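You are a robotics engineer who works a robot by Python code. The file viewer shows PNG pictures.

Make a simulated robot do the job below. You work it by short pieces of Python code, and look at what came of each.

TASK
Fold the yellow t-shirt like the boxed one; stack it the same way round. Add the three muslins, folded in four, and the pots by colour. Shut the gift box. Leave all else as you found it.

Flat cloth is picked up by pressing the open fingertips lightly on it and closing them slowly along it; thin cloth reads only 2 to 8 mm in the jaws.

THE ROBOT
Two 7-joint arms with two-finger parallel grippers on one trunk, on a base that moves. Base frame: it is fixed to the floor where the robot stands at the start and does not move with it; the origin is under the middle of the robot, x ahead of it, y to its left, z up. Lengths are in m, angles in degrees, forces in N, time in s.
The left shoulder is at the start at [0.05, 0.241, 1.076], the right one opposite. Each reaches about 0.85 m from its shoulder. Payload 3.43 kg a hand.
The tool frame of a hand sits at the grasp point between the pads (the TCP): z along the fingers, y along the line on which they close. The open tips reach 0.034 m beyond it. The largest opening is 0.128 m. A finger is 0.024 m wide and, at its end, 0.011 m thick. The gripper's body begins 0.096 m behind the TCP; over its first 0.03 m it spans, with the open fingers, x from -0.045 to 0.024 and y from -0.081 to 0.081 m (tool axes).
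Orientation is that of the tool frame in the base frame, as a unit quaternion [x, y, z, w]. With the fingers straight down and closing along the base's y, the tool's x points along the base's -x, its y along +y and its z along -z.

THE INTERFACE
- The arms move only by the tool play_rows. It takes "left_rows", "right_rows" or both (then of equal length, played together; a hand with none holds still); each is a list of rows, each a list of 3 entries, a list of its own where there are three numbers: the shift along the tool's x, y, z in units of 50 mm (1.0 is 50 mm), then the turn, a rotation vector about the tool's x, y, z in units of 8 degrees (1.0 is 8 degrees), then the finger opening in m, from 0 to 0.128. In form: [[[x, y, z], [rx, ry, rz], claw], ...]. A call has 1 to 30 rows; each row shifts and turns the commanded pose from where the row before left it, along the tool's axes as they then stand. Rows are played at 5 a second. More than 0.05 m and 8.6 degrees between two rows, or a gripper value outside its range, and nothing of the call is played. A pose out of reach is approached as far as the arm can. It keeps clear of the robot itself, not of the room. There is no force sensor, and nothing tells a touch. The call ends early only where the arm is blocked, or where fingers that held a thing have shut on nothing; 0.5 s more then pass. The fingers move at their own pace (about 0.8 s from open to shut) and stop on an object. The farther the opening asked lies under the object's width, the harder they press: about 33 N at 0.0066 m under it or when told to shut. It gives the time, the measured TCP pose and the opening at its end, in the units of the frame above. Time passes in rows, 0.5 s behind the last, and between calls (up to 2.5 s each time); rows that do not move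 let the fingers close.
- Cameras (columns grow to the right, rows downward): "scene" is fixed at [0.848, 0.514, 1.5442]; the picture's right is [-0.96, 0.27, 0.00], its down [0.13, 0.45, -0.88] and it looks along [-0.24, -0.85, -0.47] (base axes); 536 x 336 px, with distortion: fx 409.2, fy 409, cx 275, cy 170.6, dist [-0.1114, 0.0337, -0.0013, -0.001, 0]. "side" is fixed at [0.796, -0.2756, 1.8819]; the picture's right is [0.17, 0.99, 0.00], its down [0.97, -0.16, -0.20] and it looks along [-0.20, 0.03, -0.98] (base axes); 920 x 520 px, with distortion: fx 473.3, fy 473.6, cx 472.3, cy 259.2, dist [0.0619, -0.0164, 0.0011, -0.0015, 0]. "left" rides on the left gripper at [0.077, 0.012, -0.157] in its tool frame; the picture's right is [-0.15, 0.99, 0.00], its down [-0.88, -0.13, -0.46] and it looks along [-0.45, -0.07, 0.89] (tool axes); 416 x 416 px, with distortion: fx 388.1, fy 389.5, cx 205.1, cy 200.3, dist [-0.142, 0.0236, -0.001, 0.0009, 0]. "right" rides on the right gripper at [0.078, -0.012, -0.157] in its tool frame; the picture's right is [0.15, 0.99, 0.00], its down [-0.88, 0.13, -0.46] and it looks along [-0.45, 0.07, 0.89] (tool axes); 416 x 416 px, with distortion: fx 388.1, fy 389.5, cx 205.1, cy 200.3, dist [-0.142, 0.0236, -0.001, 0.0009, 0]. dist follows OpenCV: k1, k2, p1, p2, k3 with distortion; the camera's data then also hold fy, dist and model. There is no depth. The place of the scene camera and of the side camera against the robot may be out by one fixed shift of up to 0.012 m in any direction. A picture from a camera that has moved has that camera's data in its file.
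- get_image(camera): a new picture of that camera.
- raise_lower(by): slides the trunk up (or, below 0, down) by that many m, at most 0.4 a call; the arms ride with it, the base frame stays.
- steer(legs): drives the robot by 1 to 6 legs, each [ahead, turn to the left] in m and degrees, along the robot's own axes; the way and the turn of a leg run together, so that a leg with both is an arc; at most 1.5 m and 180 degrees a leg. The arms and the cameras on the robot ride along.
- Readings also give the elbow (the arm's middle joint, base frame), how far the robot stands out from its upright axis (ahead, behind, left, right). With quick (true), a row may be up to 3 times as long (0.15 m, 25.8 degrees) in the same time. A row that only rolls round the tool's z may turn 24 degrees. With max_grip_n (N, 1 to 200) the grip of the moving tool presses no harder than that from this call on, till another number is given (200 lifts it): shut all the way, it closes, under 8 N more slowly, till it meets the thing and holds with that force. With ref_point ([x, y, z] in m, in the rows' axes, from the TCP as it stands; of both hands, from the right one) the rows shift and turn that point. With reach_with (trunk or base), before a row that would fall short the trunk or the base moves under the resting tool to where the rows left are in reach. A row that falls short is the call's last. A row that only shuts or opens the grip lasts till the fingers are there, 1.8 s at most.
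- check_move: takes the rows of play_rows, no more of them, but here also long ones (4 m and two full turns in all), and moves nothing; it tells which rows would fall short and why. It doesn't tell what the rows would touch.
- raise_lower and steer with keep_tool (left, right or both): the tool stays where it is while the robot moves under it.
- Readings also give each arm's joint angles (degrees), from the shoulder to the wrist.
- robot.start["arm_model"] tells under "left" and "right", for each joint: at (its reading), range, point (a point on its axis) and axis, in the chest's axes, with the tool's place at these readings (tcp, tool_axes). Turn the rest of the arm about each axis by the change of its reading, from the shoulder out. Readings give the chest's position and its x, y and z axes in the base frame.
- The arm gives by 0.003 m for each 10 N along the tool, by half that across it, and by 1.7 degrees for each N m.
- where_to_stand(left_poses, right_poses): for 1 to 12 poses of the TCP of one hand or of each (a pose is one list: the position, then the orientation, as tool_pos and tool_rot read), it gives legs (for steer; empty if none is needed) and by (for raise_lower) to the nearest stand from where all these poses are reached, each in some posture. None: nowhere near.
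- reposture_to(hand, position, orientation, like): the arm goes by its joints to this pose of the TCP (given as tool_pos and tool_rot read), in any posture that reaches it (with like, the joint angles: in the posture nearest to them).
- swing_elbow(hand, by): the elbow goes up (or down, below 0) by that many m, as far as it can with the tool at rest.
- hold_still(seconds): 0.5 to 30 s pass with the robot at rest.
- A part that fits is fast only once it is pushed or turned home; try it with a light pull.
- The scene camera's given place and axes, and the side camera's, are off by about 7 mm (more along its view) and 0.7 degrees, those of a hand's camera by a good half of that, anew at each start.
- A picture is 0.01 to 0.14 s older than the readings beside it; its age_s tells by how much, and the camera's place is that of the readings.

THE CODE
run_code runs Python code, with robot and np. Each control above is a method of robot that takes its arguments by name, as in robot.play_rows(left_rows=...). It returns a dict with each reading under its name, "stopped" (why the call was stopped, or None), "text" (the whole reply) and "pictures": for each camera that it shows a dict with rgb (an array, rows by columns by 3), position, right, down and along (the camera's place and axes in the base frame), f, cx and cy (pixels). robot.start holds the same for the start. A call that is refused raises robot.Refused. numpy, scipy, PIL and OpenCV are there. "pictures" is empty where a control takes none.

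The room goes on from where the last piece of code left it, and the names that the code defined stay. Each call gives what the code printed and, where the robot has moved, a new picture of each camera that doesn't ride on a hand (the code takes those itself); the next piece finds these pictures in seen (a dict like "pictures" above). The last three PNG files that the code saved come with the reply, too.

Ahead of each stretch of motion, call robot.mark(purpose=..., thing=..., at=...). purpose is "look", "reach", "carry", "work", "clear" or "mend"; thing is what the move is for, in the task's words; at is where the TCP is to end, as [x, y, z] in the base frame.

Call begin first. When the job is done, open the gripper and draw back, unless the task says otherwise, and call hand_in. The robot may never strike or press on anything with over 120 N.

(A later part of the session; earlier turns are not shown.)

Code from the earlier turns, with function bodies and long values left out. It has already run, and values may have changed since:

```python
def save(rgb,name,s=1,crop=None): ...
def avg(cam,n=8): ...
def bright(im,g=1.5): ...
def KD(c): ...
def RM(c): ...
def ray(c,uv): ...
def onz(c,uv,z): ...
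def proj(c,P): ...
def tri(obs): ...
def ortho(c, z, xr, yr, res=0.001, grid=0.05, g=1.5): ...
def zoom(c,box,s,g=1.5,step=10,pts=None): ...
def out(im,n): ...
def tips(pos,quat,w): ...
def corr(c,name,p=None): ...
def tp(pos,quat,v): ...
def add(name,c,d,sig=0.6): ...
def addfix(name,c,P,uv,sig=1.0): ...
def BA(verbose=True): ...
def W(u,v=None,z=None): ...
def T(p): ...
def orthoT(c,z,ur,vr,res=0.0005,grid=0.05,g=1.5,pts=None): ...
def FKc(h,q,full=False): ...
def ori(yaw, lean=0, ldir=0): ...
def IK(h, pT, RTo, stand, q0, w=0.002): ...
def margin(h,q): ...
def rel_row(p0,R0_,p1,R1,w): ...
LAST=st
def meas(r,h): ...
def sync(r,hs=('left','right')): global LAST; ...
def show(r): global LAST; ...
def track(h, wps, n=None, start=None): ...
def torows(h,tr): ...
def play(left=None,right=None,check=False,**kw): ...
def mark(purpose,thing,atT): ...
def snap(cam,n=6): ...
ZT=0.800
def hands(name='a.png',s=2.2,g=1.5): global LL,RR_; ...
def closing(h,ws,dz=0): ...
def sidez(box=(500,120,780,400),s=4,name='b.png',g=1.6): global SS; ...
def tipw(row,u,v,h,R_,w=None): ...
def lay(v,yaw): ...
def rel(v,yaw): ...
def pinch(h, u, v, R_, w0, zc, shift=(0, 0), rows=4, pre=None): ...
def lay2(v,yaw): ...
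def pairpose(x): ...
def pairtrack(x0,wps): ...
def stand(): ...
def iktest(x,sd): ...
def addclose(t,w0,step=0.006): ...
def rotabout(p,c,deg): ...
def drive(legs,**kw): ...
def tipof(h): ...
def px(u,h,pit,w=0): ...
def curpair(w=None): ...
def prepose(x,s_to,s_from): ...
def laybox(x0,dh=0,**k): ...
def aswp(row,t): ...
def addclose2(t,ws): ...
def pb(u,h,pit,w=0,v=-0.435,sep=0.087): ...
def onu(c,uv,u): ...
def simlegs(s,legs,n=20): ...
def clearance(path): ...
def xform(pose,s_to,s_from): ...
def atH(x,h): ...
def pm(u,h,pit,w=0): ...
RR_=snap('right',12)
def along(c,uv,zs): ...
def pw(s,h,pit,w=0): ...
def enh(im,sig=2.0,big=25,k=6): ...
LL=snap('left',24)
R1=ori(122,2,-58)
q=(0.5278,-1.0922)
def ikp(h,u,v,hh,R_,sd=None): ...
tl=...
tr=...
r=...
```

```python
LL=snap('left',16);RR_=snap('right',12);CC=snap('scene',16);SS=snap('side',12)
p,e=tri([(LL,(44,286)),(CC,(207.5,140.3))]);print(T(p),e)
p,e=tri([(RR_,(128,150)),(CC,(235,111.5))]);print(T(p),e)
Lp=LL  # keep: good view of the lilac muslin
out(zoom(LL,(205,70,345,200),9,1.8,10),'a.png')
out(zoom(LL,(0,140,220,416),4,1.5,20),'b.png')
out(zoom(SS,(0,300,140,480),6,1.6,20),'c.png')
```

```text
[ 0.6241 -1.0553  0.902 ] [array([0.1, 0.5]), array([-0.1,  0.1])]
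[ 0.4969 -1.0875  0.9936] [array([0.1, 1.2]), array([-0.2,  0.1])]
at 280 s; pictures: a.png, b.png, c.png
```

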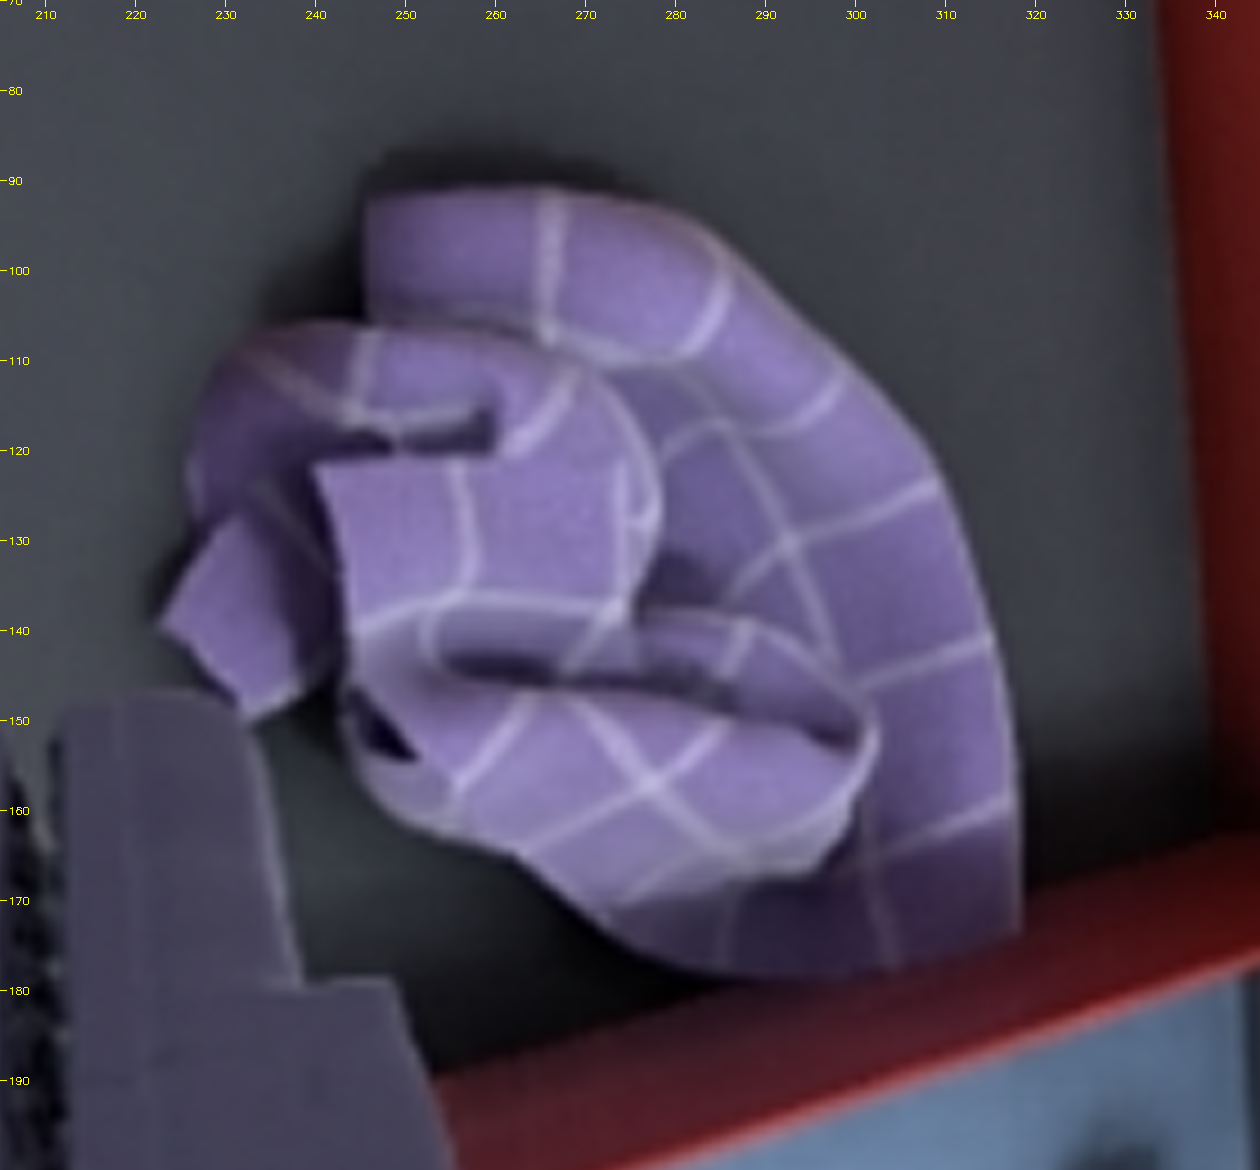

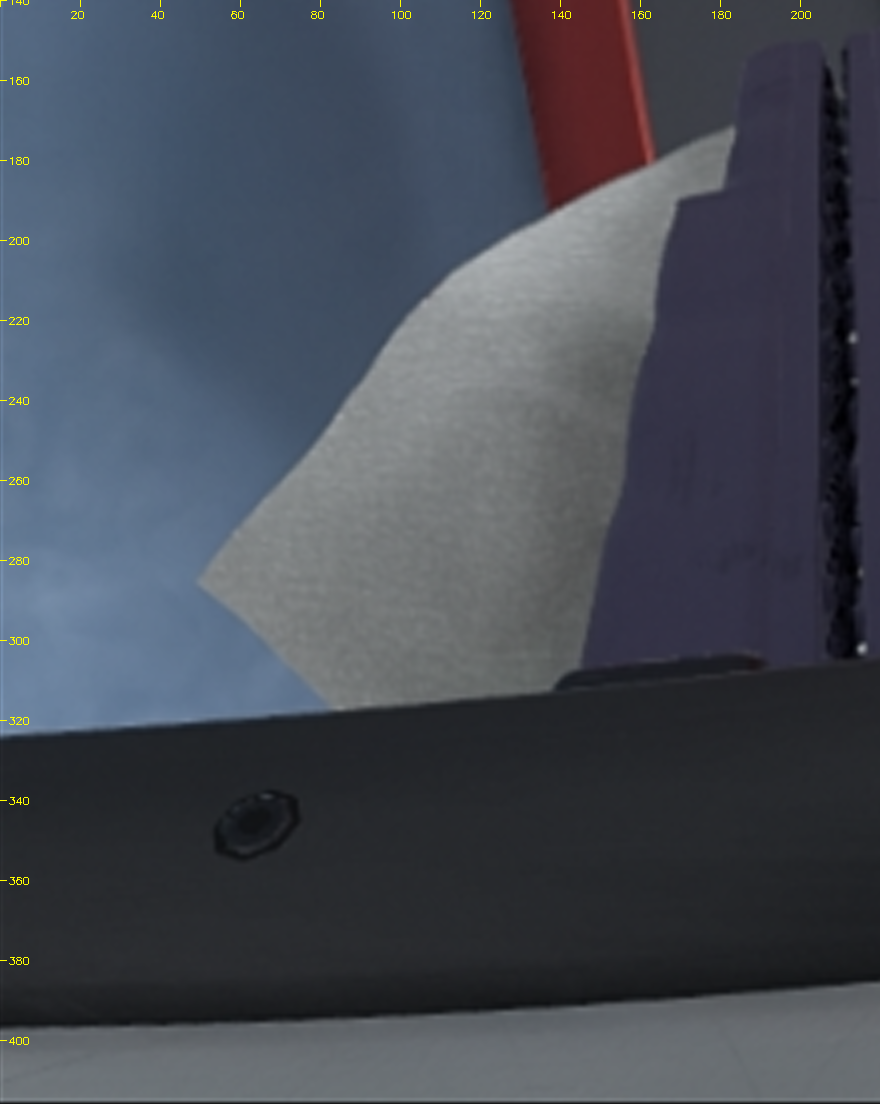

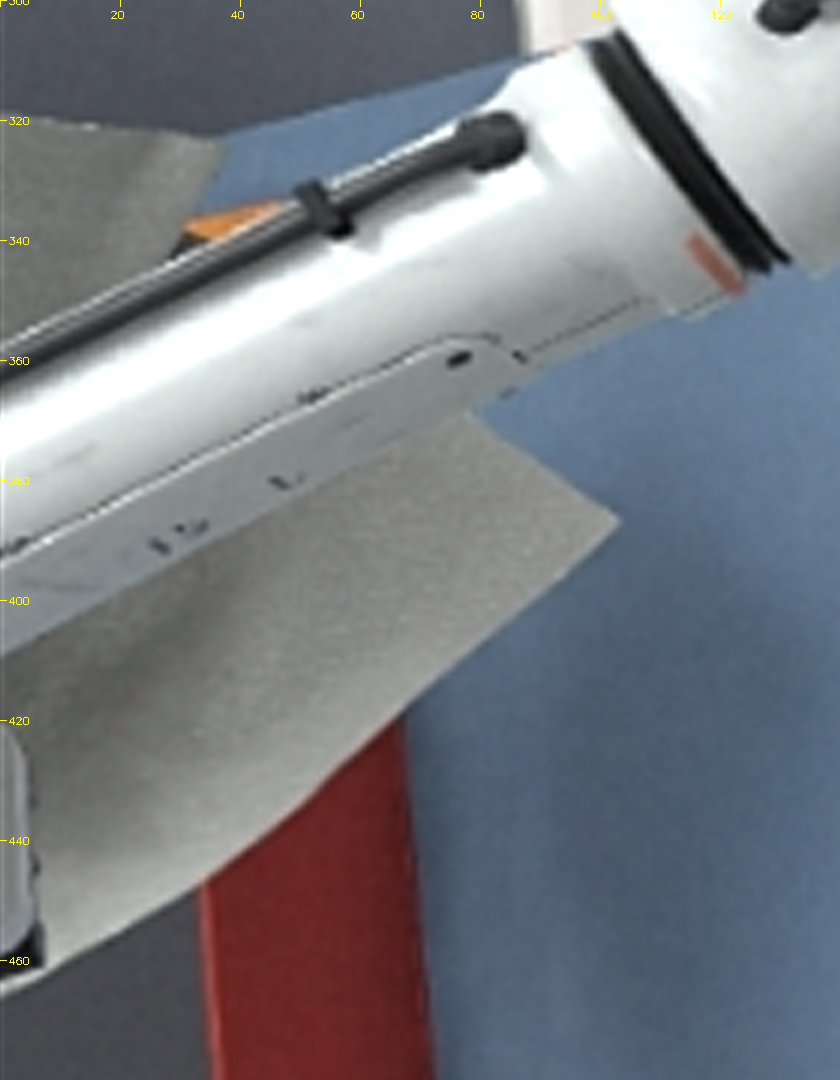

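```python
path=[(5,-1.172,0.232,40),(7,-1.172,0.198,39),(15,-1.005,0.186,28),(19,-0.948,0.132,22),(22,-0.912,0.07,18),(25,-0.897,0.025,14)]
tl=track('left',[tipw(k,0.725,v,hh,ori(5,ln,112),0) for k,v,hh,ln in path])
tr=track('right',[tipw(k,0.488,v,hh,ori(-20-1.2*k,14,100),0) for k,v,hh,ln in path])
r=play(tl,tr,check=True)
if 'every row' in r['text']:
    mark('mend','white cloth',tl[-1][0])
    r=play(tl,tr)
    hands()
    SS=snap('side',12);CC=snap('scene',12)
    out(np.hstack([orthoT(SS,0.802,(0.42,0.80),(-1.22,-0.82),0.0005),orthoT(CC,0.802,(0.42,0.80),(-1.22,-0.82),0.0005)]),'c.png')
```

```text
left rows 25 max step 0.54 max turn 0.2
right rows 25 max step 0.56 max turn 0.2
every row is in reach
t 285.2 stopped None base [0.2579, -0.6924, -21.6] chest z 1.0763
  left [ 0.7221 -0.8898  0.858 ] err mm [ 0.2 -0.4  0. ] rot err [-0.   0.2 -0.1] w 0.0018 q [ 91  30 -90  85  88 -77 -91]
  right [ 0.4866 -0.889   0.8576] err mm [ 0.1 -0.1 -0.4] rot err [ 0.4 -0.2  0.1] w 0.0018 q [ 122    0 -115  110  108  -71  -60]
at 285 s; pictures: scene, side, a.png, c.png
```

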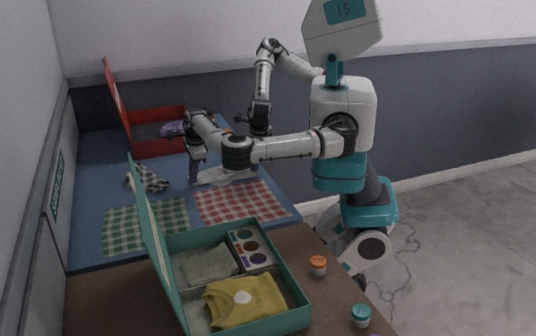

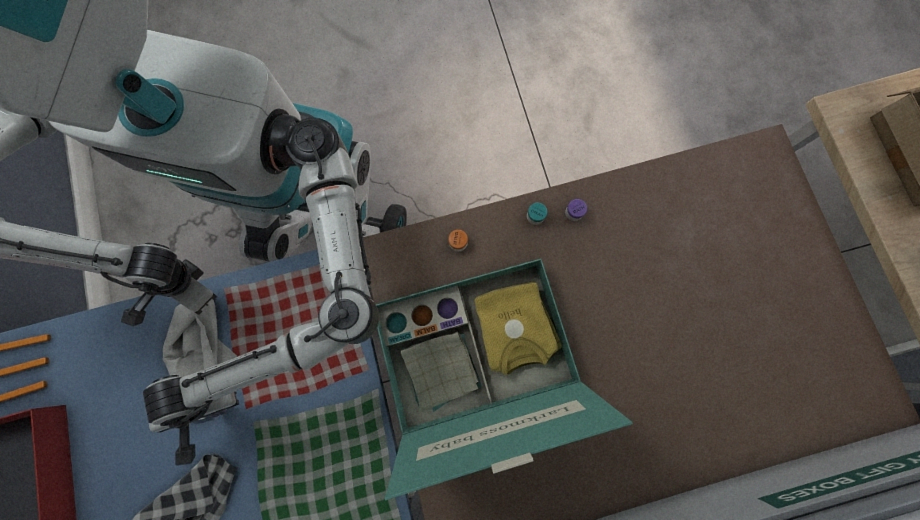

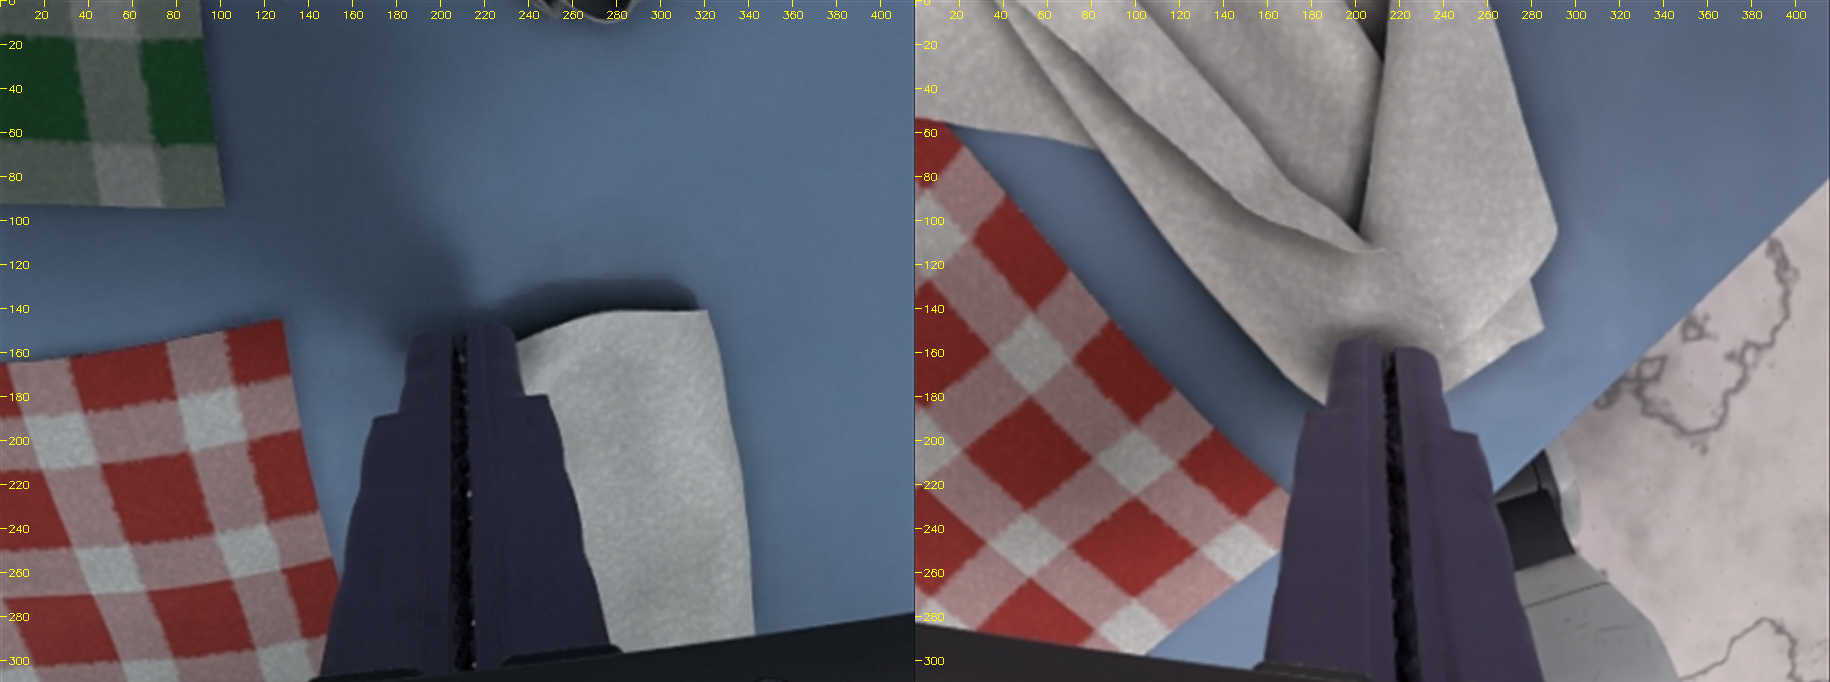

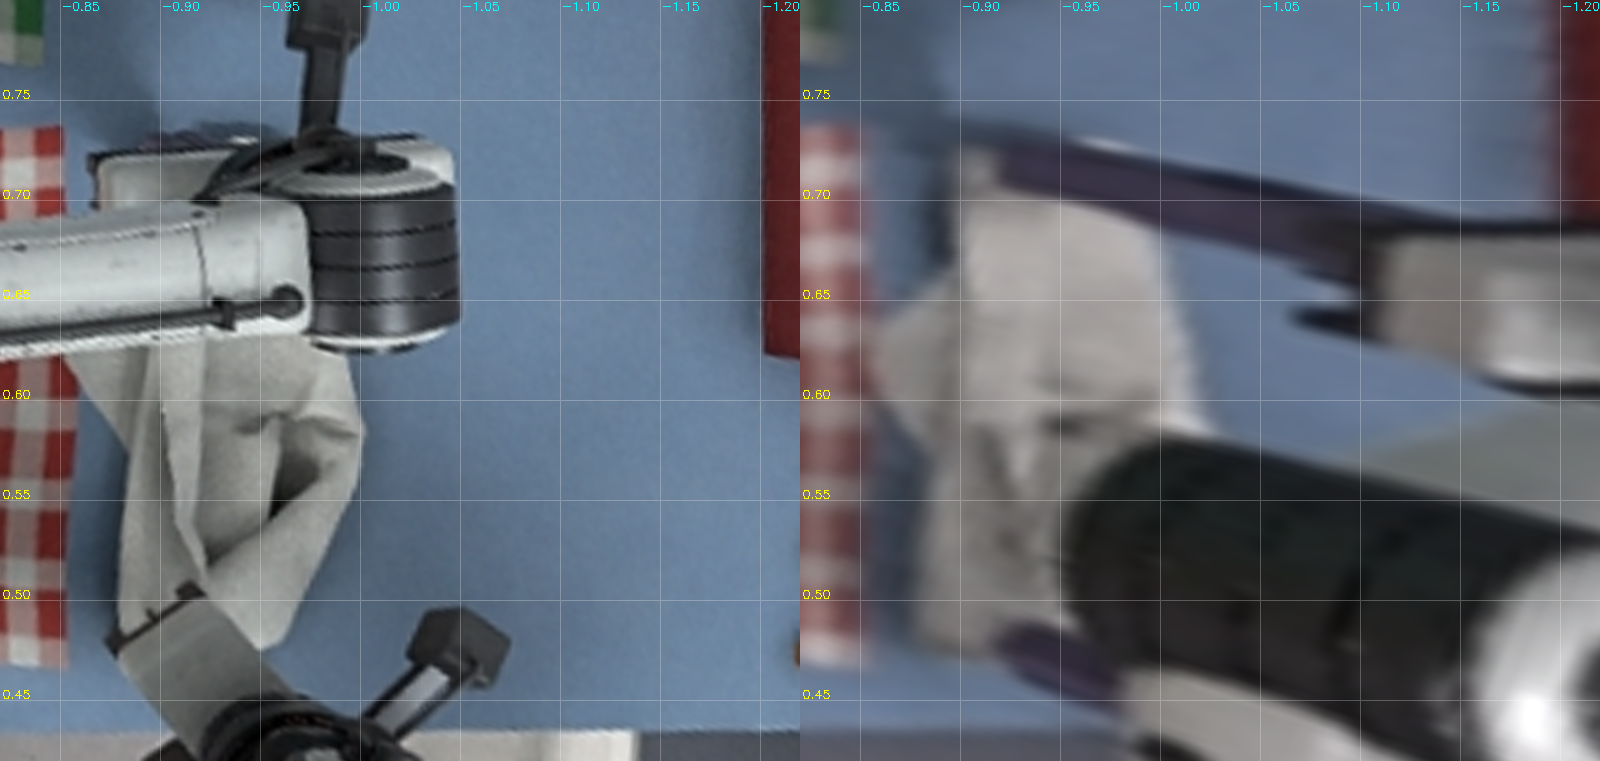

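```python
ikp('left',0.62,-1.0,0.40,ori(0,35,121))
tr=track('right',[tipw(2,0.488,-0.899,0.027,ori(-50,14,100),0.028),tipw(5,0.487,-0.915,0.07,ori(-55,12,110),0.04),tipw(20,0.50,-1.22,0.20,ori(-110,35,-110),0.06)])
tl=track('left',[(4,None,None,None),tipw(10,0.70,-0.95,0.15,ori(3,20,115),0),tipw(24,0.62,-1.0,0.40,ori(0,35,121),0)])
r=play(tl,tr,check=True)
if 'every row' in r['text']:
    mark('mend','white cloth',tl[-1][0])
    r=play(tl,tr)
```

```text
left (0.62, -1.0, 0.4) [132.  10. -84.  69. 106. -86. -87.] 0.0 m 29 [ 0.56 -0.6   1.29]
left rows 24 max step 0.6 max turn 0.19
right rows 24 max step 0.65 max turn 0.83
every row is in reach
t 290.8 stopped None base [0.2579, -0.6924, -21.6] chest z 1.0766
  left [ 0.6095 -0.984   1.2279] err mm [-0.5 -0.7  0. ] rot err [-0.2  0.1  0.1] w 0.0018 q [125  10 -73  70  96 -93 -85]
  right [ 0.493  -1.2383  1.027 ] err mm [-0.3  0.  -0.9] rot err [-0.1 -0.1  0.1] w 0.0598 q [ 118   50 -112   60  140  -97  -85]
at 291 s; pictures: scene, side
```

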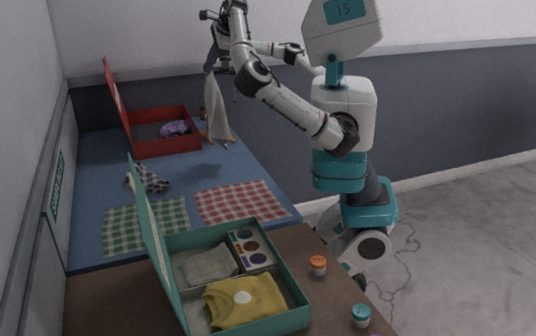

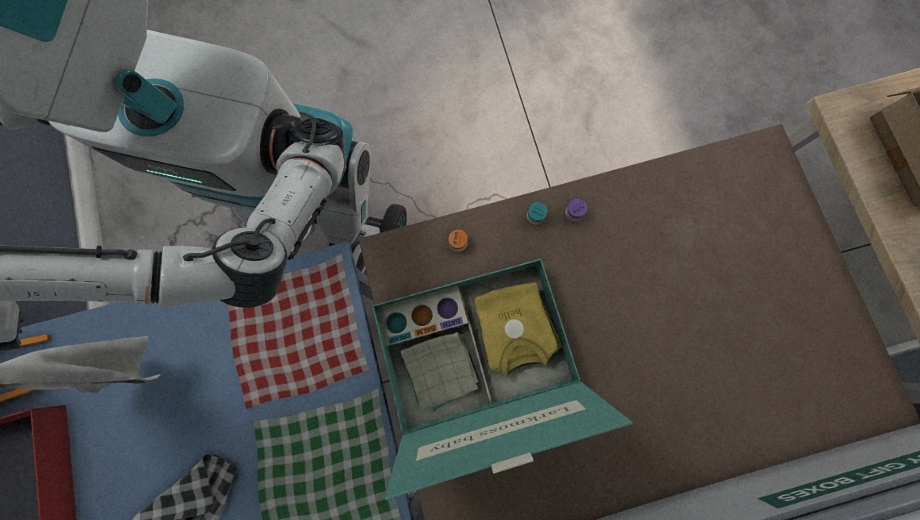

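```python
for i in range(12): _=robot.get_image(camera='right')
LL=snap('left',4);RR_=snap('right',4);CC=snap('scene',8);SS=snap('side',4)
out(np.hstack([zoom(LL,(0,0,416,416),2.2,1.5,20),zoom(RR_,(0,0,416,416),2.2,1.5,20)]),'a.png')
out(zoom(CC,(180,50,260,160),10,1.4,10),'b.png')
out(zoom(SS,(0,320,180,410),9,1.6,20),'c.png')
```

```text
at 295 s; pictures: a.png, b.png, c.png
```

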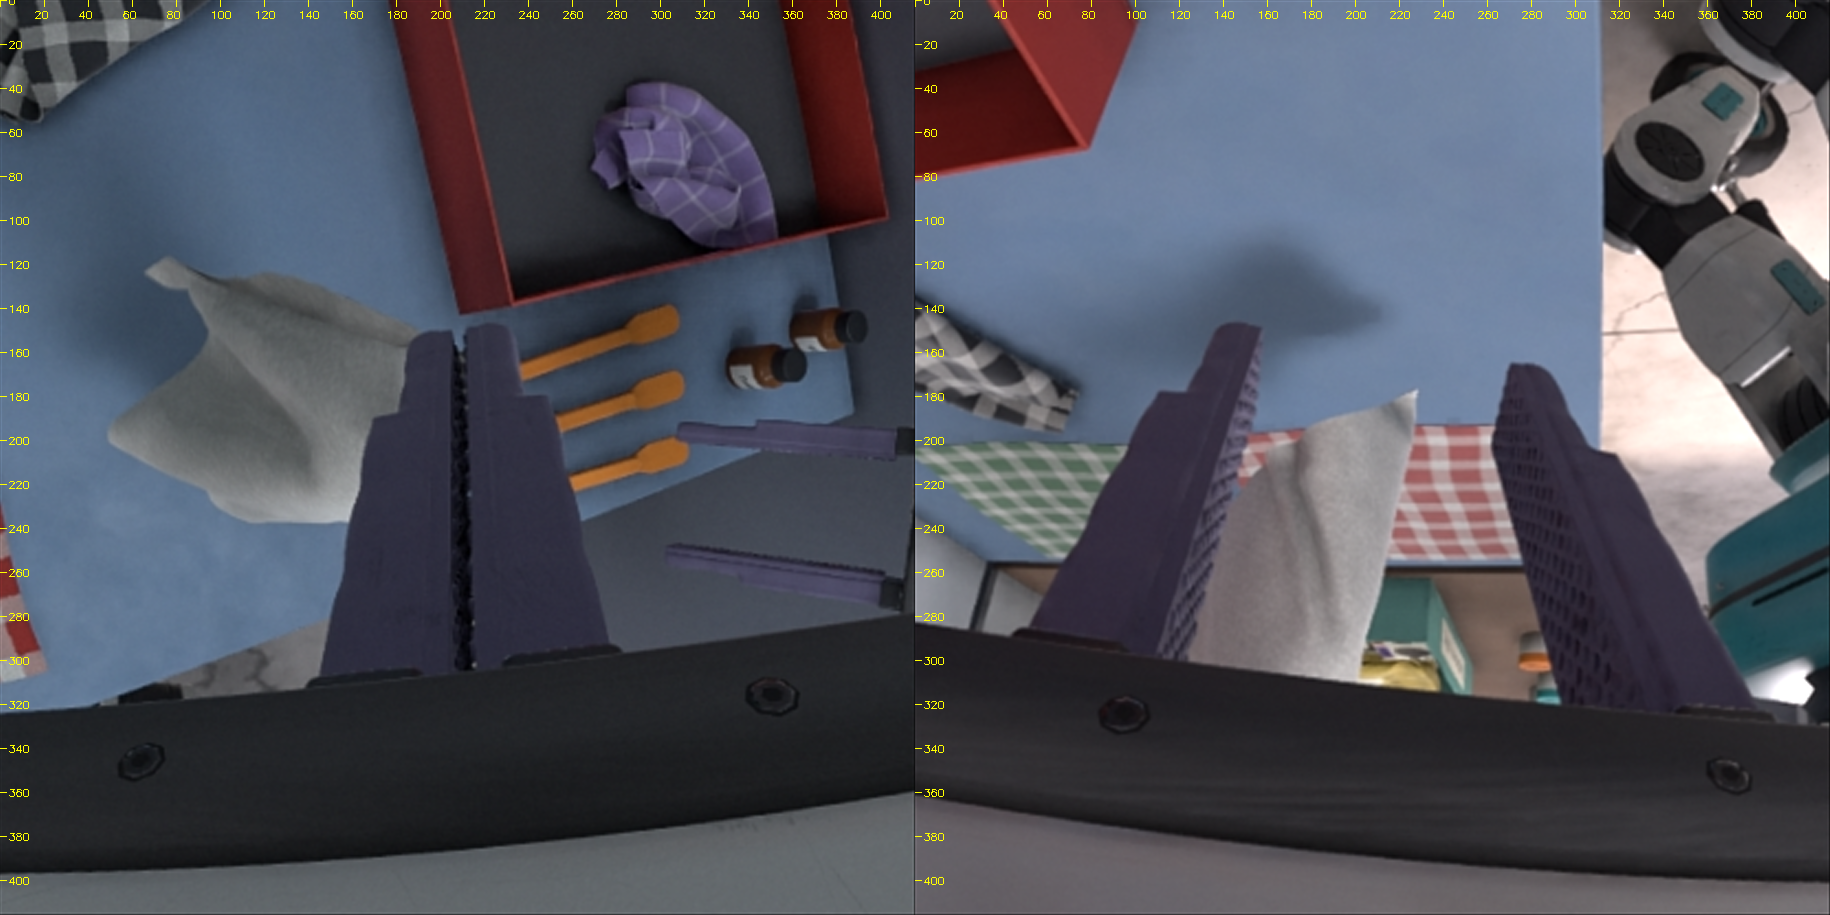

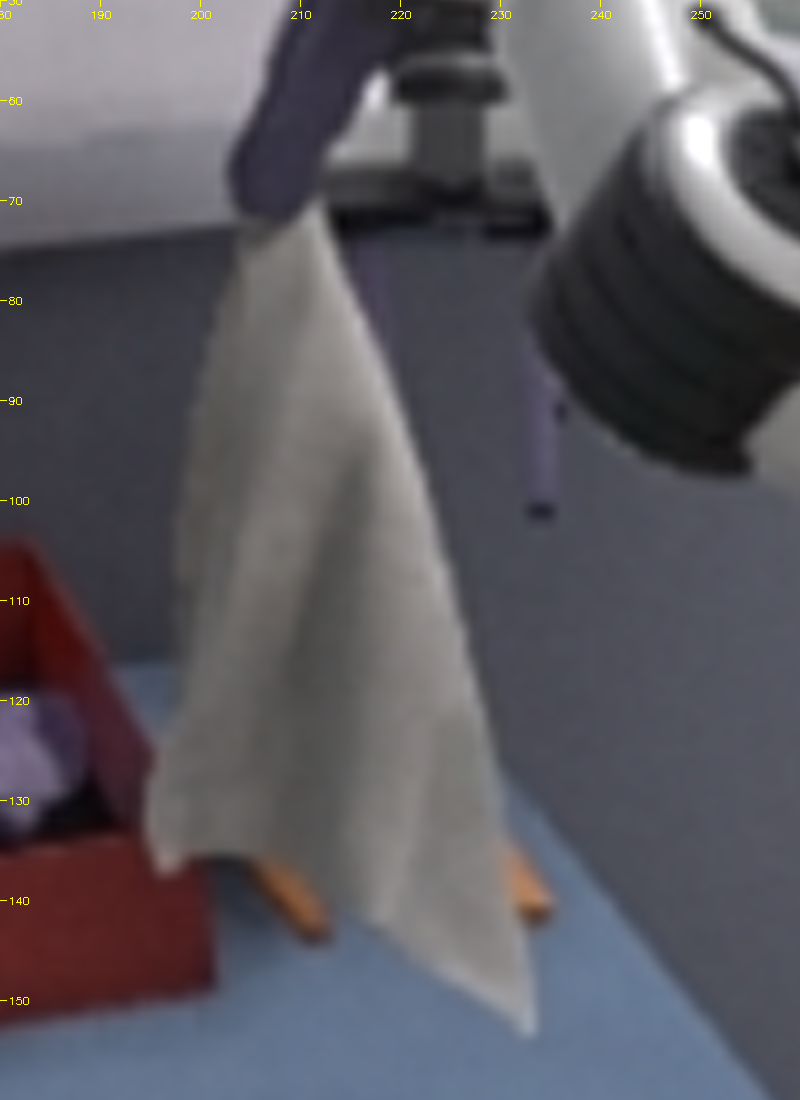

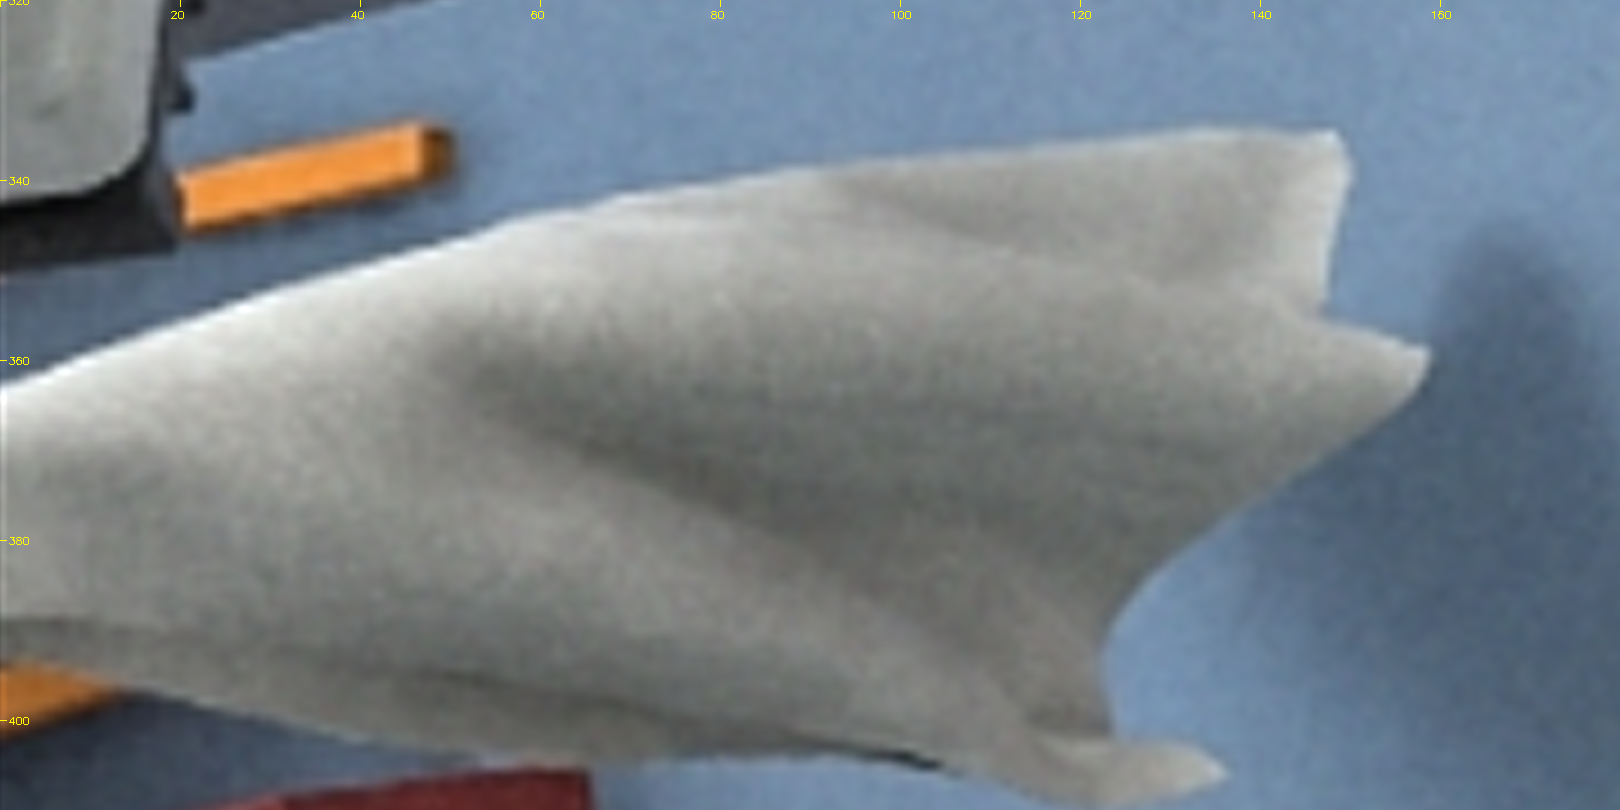

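```python
LL=snap('left',4);RR_=snap('right',4);CC=snap('scene',8);SS=snap('side',4)
tp=tipof('left')
for nm,obs in dict(TR=[(LL,(65.5,123)),(SS,(136,406)),(CC,(196.3,137.5))],BR=[(RR_,(228,177)),(SS,(148,335)),(CC,(233,153.5))],M=[(LL,(49,198)),(SS,(159,360)),(CC,(217,142))]).items():
    p,e=tri(obs);print(nm,T(p),round(np.linalg.norm(T(p)-tp),3),e)
out(zoom(LL,(30,100,210,260),7,1.7,10),'a.png')
out(zoom(RR_,(100,160,260,330),7,1.4,10),'b.png')
out(zoom(SS,(60,370,160,420),14,1.6,10),'c.png')
```

```text
TR [ 0.6818 -0.965   0.9596] 0.251 [array([-0.7,  1. ]), array([-0.8,  0.6]), array([-0. ,  0.1])]
BR [ 0.5379 -0.9938  0.8543] 0.355 [array([0. , 0.7]), array([-0.8,  0.6]), array([0.3, 0.4])]
M [ 0.6106 -0.9289  0.9432] 0.267 [array([-2. , -0.1]), array([-2.3,  1.7]), array([0.9, 0.4])]
at 295 s; pictures: a.png, b.png, c.png
```

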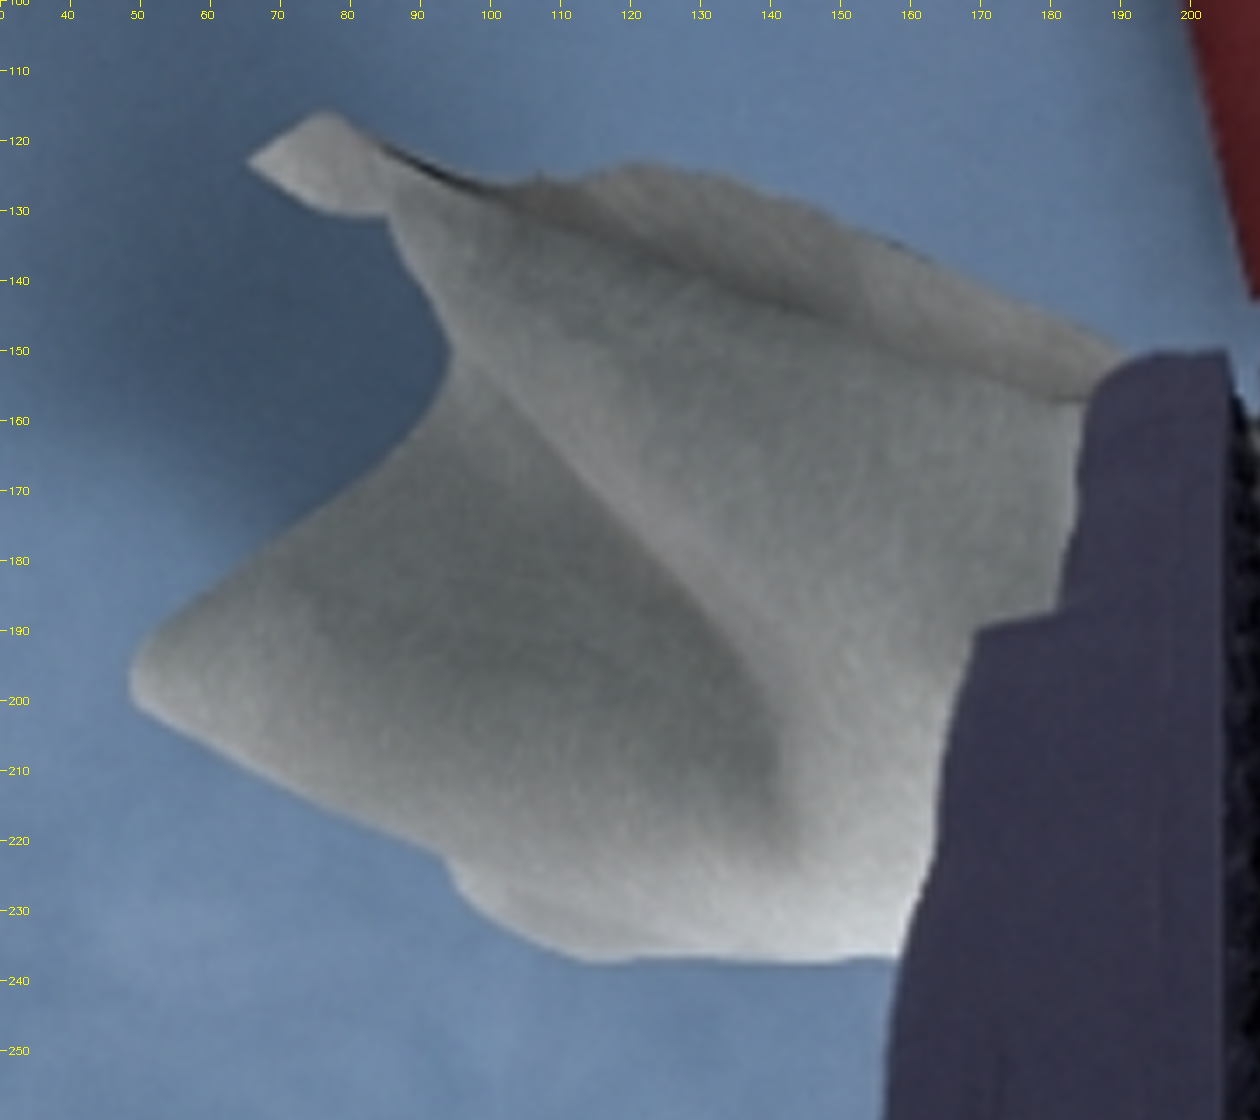

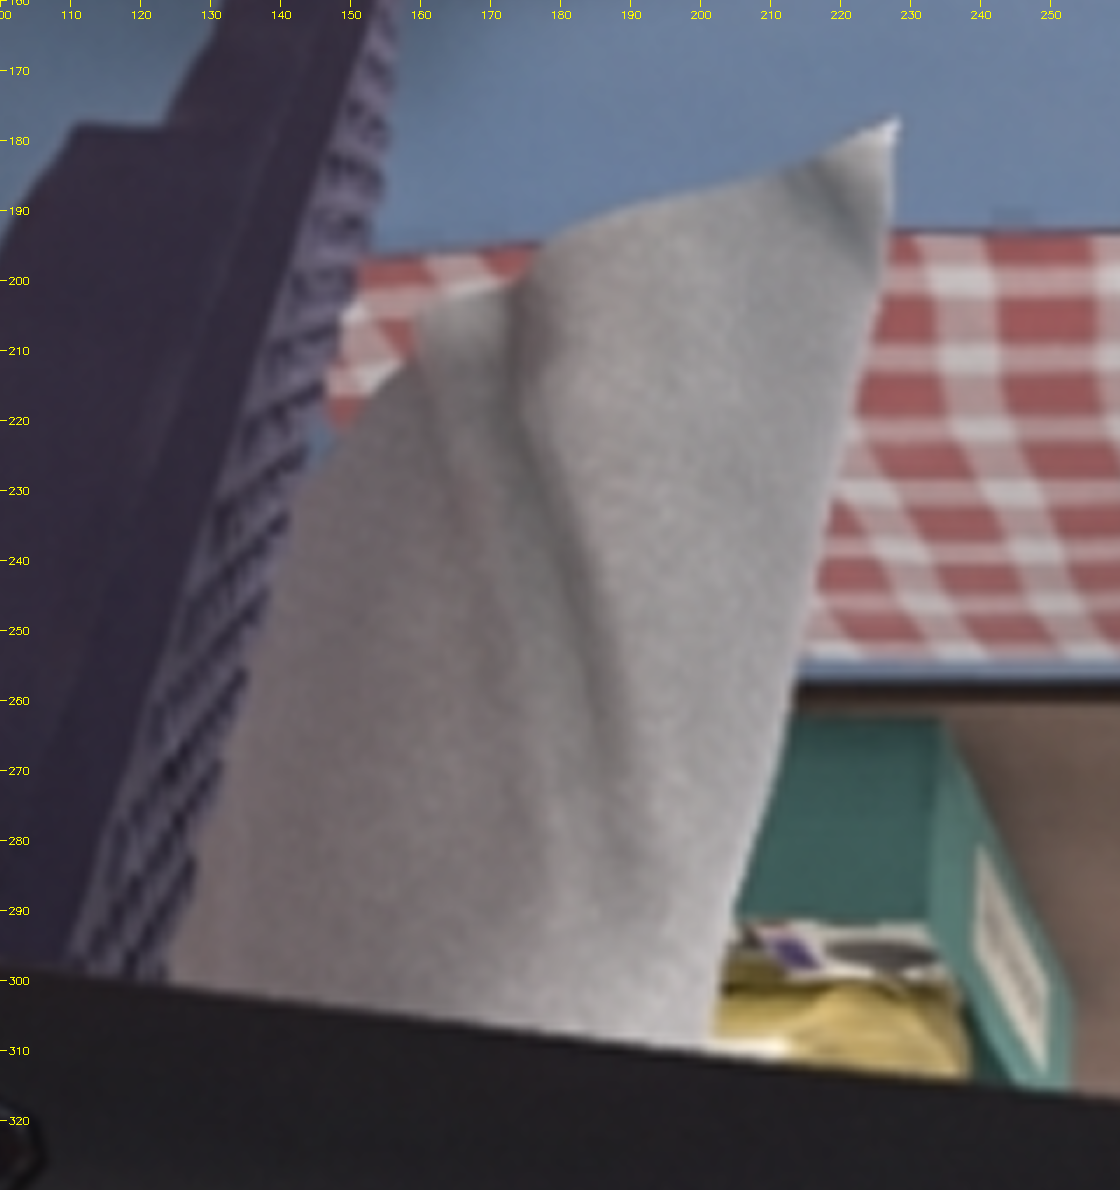

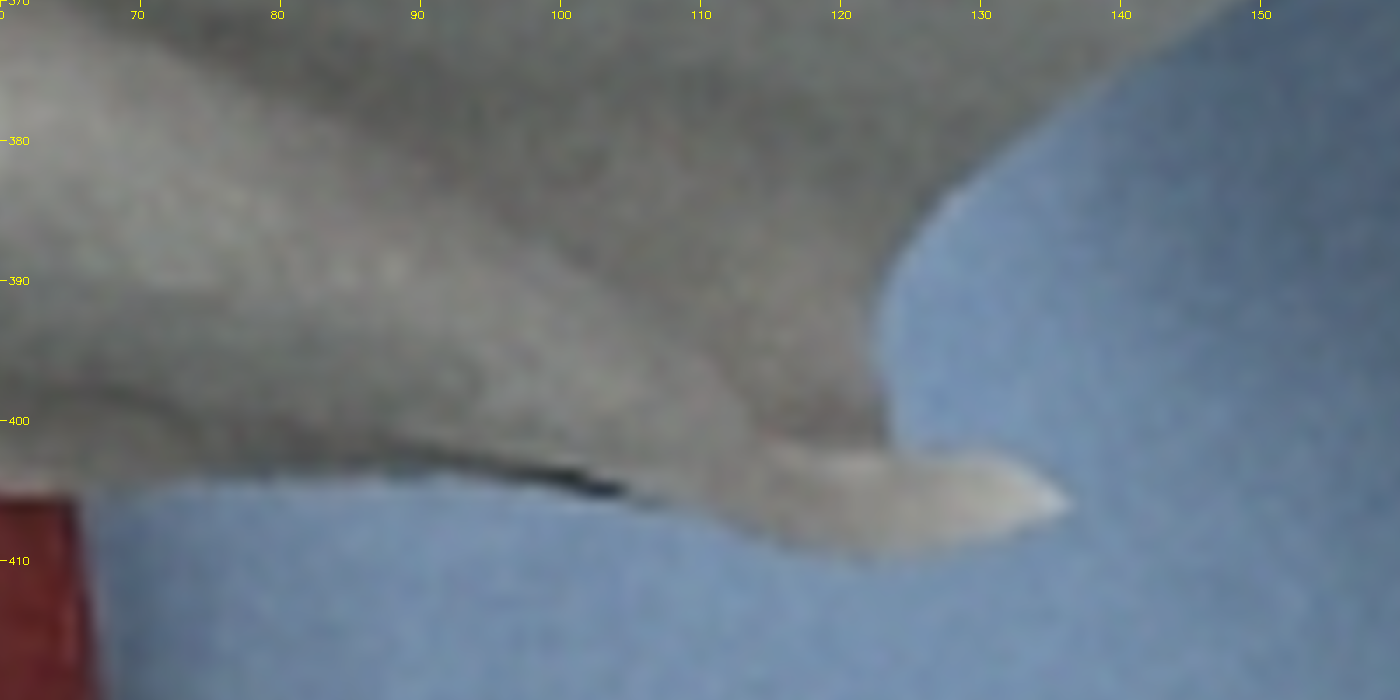

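```python
ikp('left',0.54,-0.94,0.40,ori(-70,35,51))
for ln in(40,55): ikp('right',0.56,-1.10,0.19,ori(-72,ln,-72));ikp('right',0.53,-1.0,0.16,ori(-72,ln,-72))
tl=track('left',[tipw(16,0.54,-0.94,0.40,ori(-70,35,51),0)])
tr=track('right',[(3,None,None,None),tipw(16,0.555,-1.115,0.195,ori(-75,48,-75),0.04)])
r=play(tl,tr,check=True)
```

```text
left (0.54, -0.94, 0.4) [ 118.   15.  -65.   62.  127. -102. -153.] 0.0 m 13 [ 0.6  -0.59  1.23]
   right (0.56, -1.1, 0.19) [ 110.   16. -127.   30.  160. -115. -119.] 0.0015 m 0 [ 0.33 -1.15  1.17]
   right (0.53, -1.0, 0.16) [ 100.   31.  -91.   70.  137. -100.  -90.] 0.0 m 15 [ 0.29 -1.2   1.13]
   right (0.56, -1.1, 0.19) [ 105.   22. -119.   34.  164. -115. -115.] 0.024 m 0 [ 0.32 -1.18  1.14]
   right (0.53, -1.0, 0.16) [  91.   29.  -84.   59.  143. -106.  -94.] 0.0 m 9 [ 0.3  -1.2   1.08]
left rows 16 max step 0.15 max turn 0.82
right rows 16 max step 0.28 max turn 0.54
right hand would fall short: row 13, 14 (row 13: joint 5, 6 at its end (1 is at the shoulder); short by 0.005 m and 2.0 degrees; the last pose is in reach with the trunk moved by 0.1 m; with reach_with the robot looks for a place from which the rows are in reach)
at 295 s; pictures: scene, side
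```

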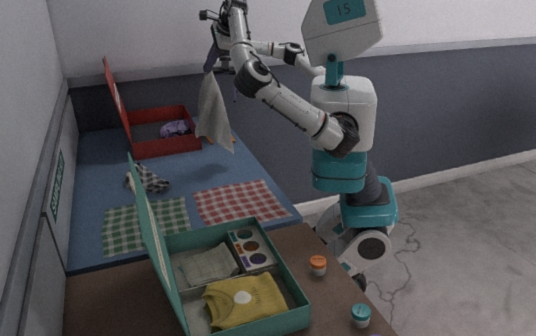

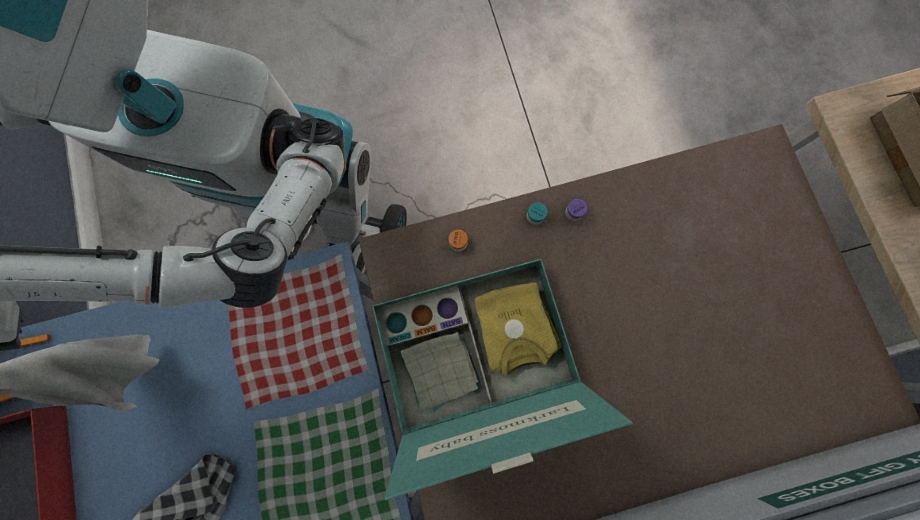

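```python
for yw,ld in((-70,51),(-78,55),(-78,75)): ikp('left',0.53,-0.88,0.40,ori(yw,32,ld))
for yw in(-75,-85):
  for ln in(35,45): ikp('right',0.53,-1.03,0.19,ori(yw,ln,yw));ikp('right',0.52,-0.94,0.16,ori(yw,ln,yw))
```

```text
left (0.53, -0.88, 0.4) [ 121.   24.  -67.   74.  132. -103. -150.] 0.0 m 12 [ 0.61 -0.54  1.23]
   left (0.53, -0.88, 0.4) [ 119.   25.  -63.   76.  129. -103. -156.] 0.0 m 12 [ 0.61 -0.54  1.22]
   left (0.53, -0.88, 0.4) [ 121.   28.  -63.   86.  122.  -98. -153.] 0.0 m 17 [ 0.61 -0.52  1.23]
   right (0.53, -1.03, 0.19) [ 108.   32.  -95.   68.  138. -101.  -90.] 0.0 m 14 [ 0.28 -1.21  1.16]
   right (0.52, -0.94, 0.16) [100.  31. -86.  84. 132. -92. -75.] 0.0 m 23 [ 0.29 -1.2   1.13]
   right (0.53, -1.03, 0.19) [ 101.   32.  -91.   62.  142. -105.  -92.] 0.0 m 10 [ 0.28 -1.21  1.13]
   right (0.52, -0.94, 0.16) [ 92.  32. -80.  80. 135. -94. -78.] 0.0 m 21 [ 0.29 -1.21  1.09]
   right (0.53, -1.03, 0.19) [105.  38. -90.  76. 135. -96. -78.] 0.0 m 19 [ 0.25 -1.22  1.15]
   right (0.52, -0.94, 0.16) [ 98.  35. -82.  91. 129. -87. -63.] 0.0 m 28 [ 0.27 -1.22  1.12]
   right (0.53, -1.03, 0.19) [ 98.  39. -83.  71. 138. -99. -81.] 0.0 m 16 [ 0.25 -1.23  1.11]
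   right (0.52, -0.94, 0.16) [ 89.  37. -75.  88. 131. -88. -67.] 0.0 m 27 [ 0.26 -1.23  1.08]
at 295 s; pictures: none, as the robot has not moved
```

```python
tl=track('left',[tipw(17,0.53,-0.88,0.40,ori(-75,33,55),0)])
tr=track('right',[(3,None,None,None),tipw(17,0.535,-1.05,0.195,ori(-80,42,-80),0.04)])
r=play(tl,tr,check=True)
if 'every row' in r['text']:
    mark('mend','white cloth',tr[-1][0])
    r=play(tl,tr)
    for i in range(12): _=robot.get_image(camera='right')
    LL=snap('left',4);RR_=snap('right',4);CC=snap('scene',8);SS=snap('side',4)
    out(np.hstack([zoom(LL,(0,0,416,330),2.2,1.5,20),zoom(RR_,(0,0,416,330),2.2,1.5,20)]),'a.png')
    out(zoom(CC,(200,50,280,170),9,1.4,10),'b.png')
    out(zoom(SS,(40,270,240,380),8,1.6,20),'c.png')
```

```text
left rows 17 max step 0.24 max turn 0.81
right rows 17 max step 0.37 max turn 0.41
every row is in reach
t 299.1 stopped None base [0.2579, -0.6924, -21.6] chest z 1.0771
  left [ 0.5407 -0.8652  1.229 ] err mm [ 0.1 -0.3  0.5] rot err [ 0.3 -0.1 -0.2] w 0.0018 q [ 113   22  -52   77  122 -108 -149]
  right [ 0.5389 -1.0719  1.0198] err mm [-0.1  0.5 -0.5] rot err [-0.2 -0.1 -0. ] w 0.0403 q [ 111   33 -107   63  150  -99  -95]
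at 300 s; pictures: scene, side, a.png, b.png, c.png
```

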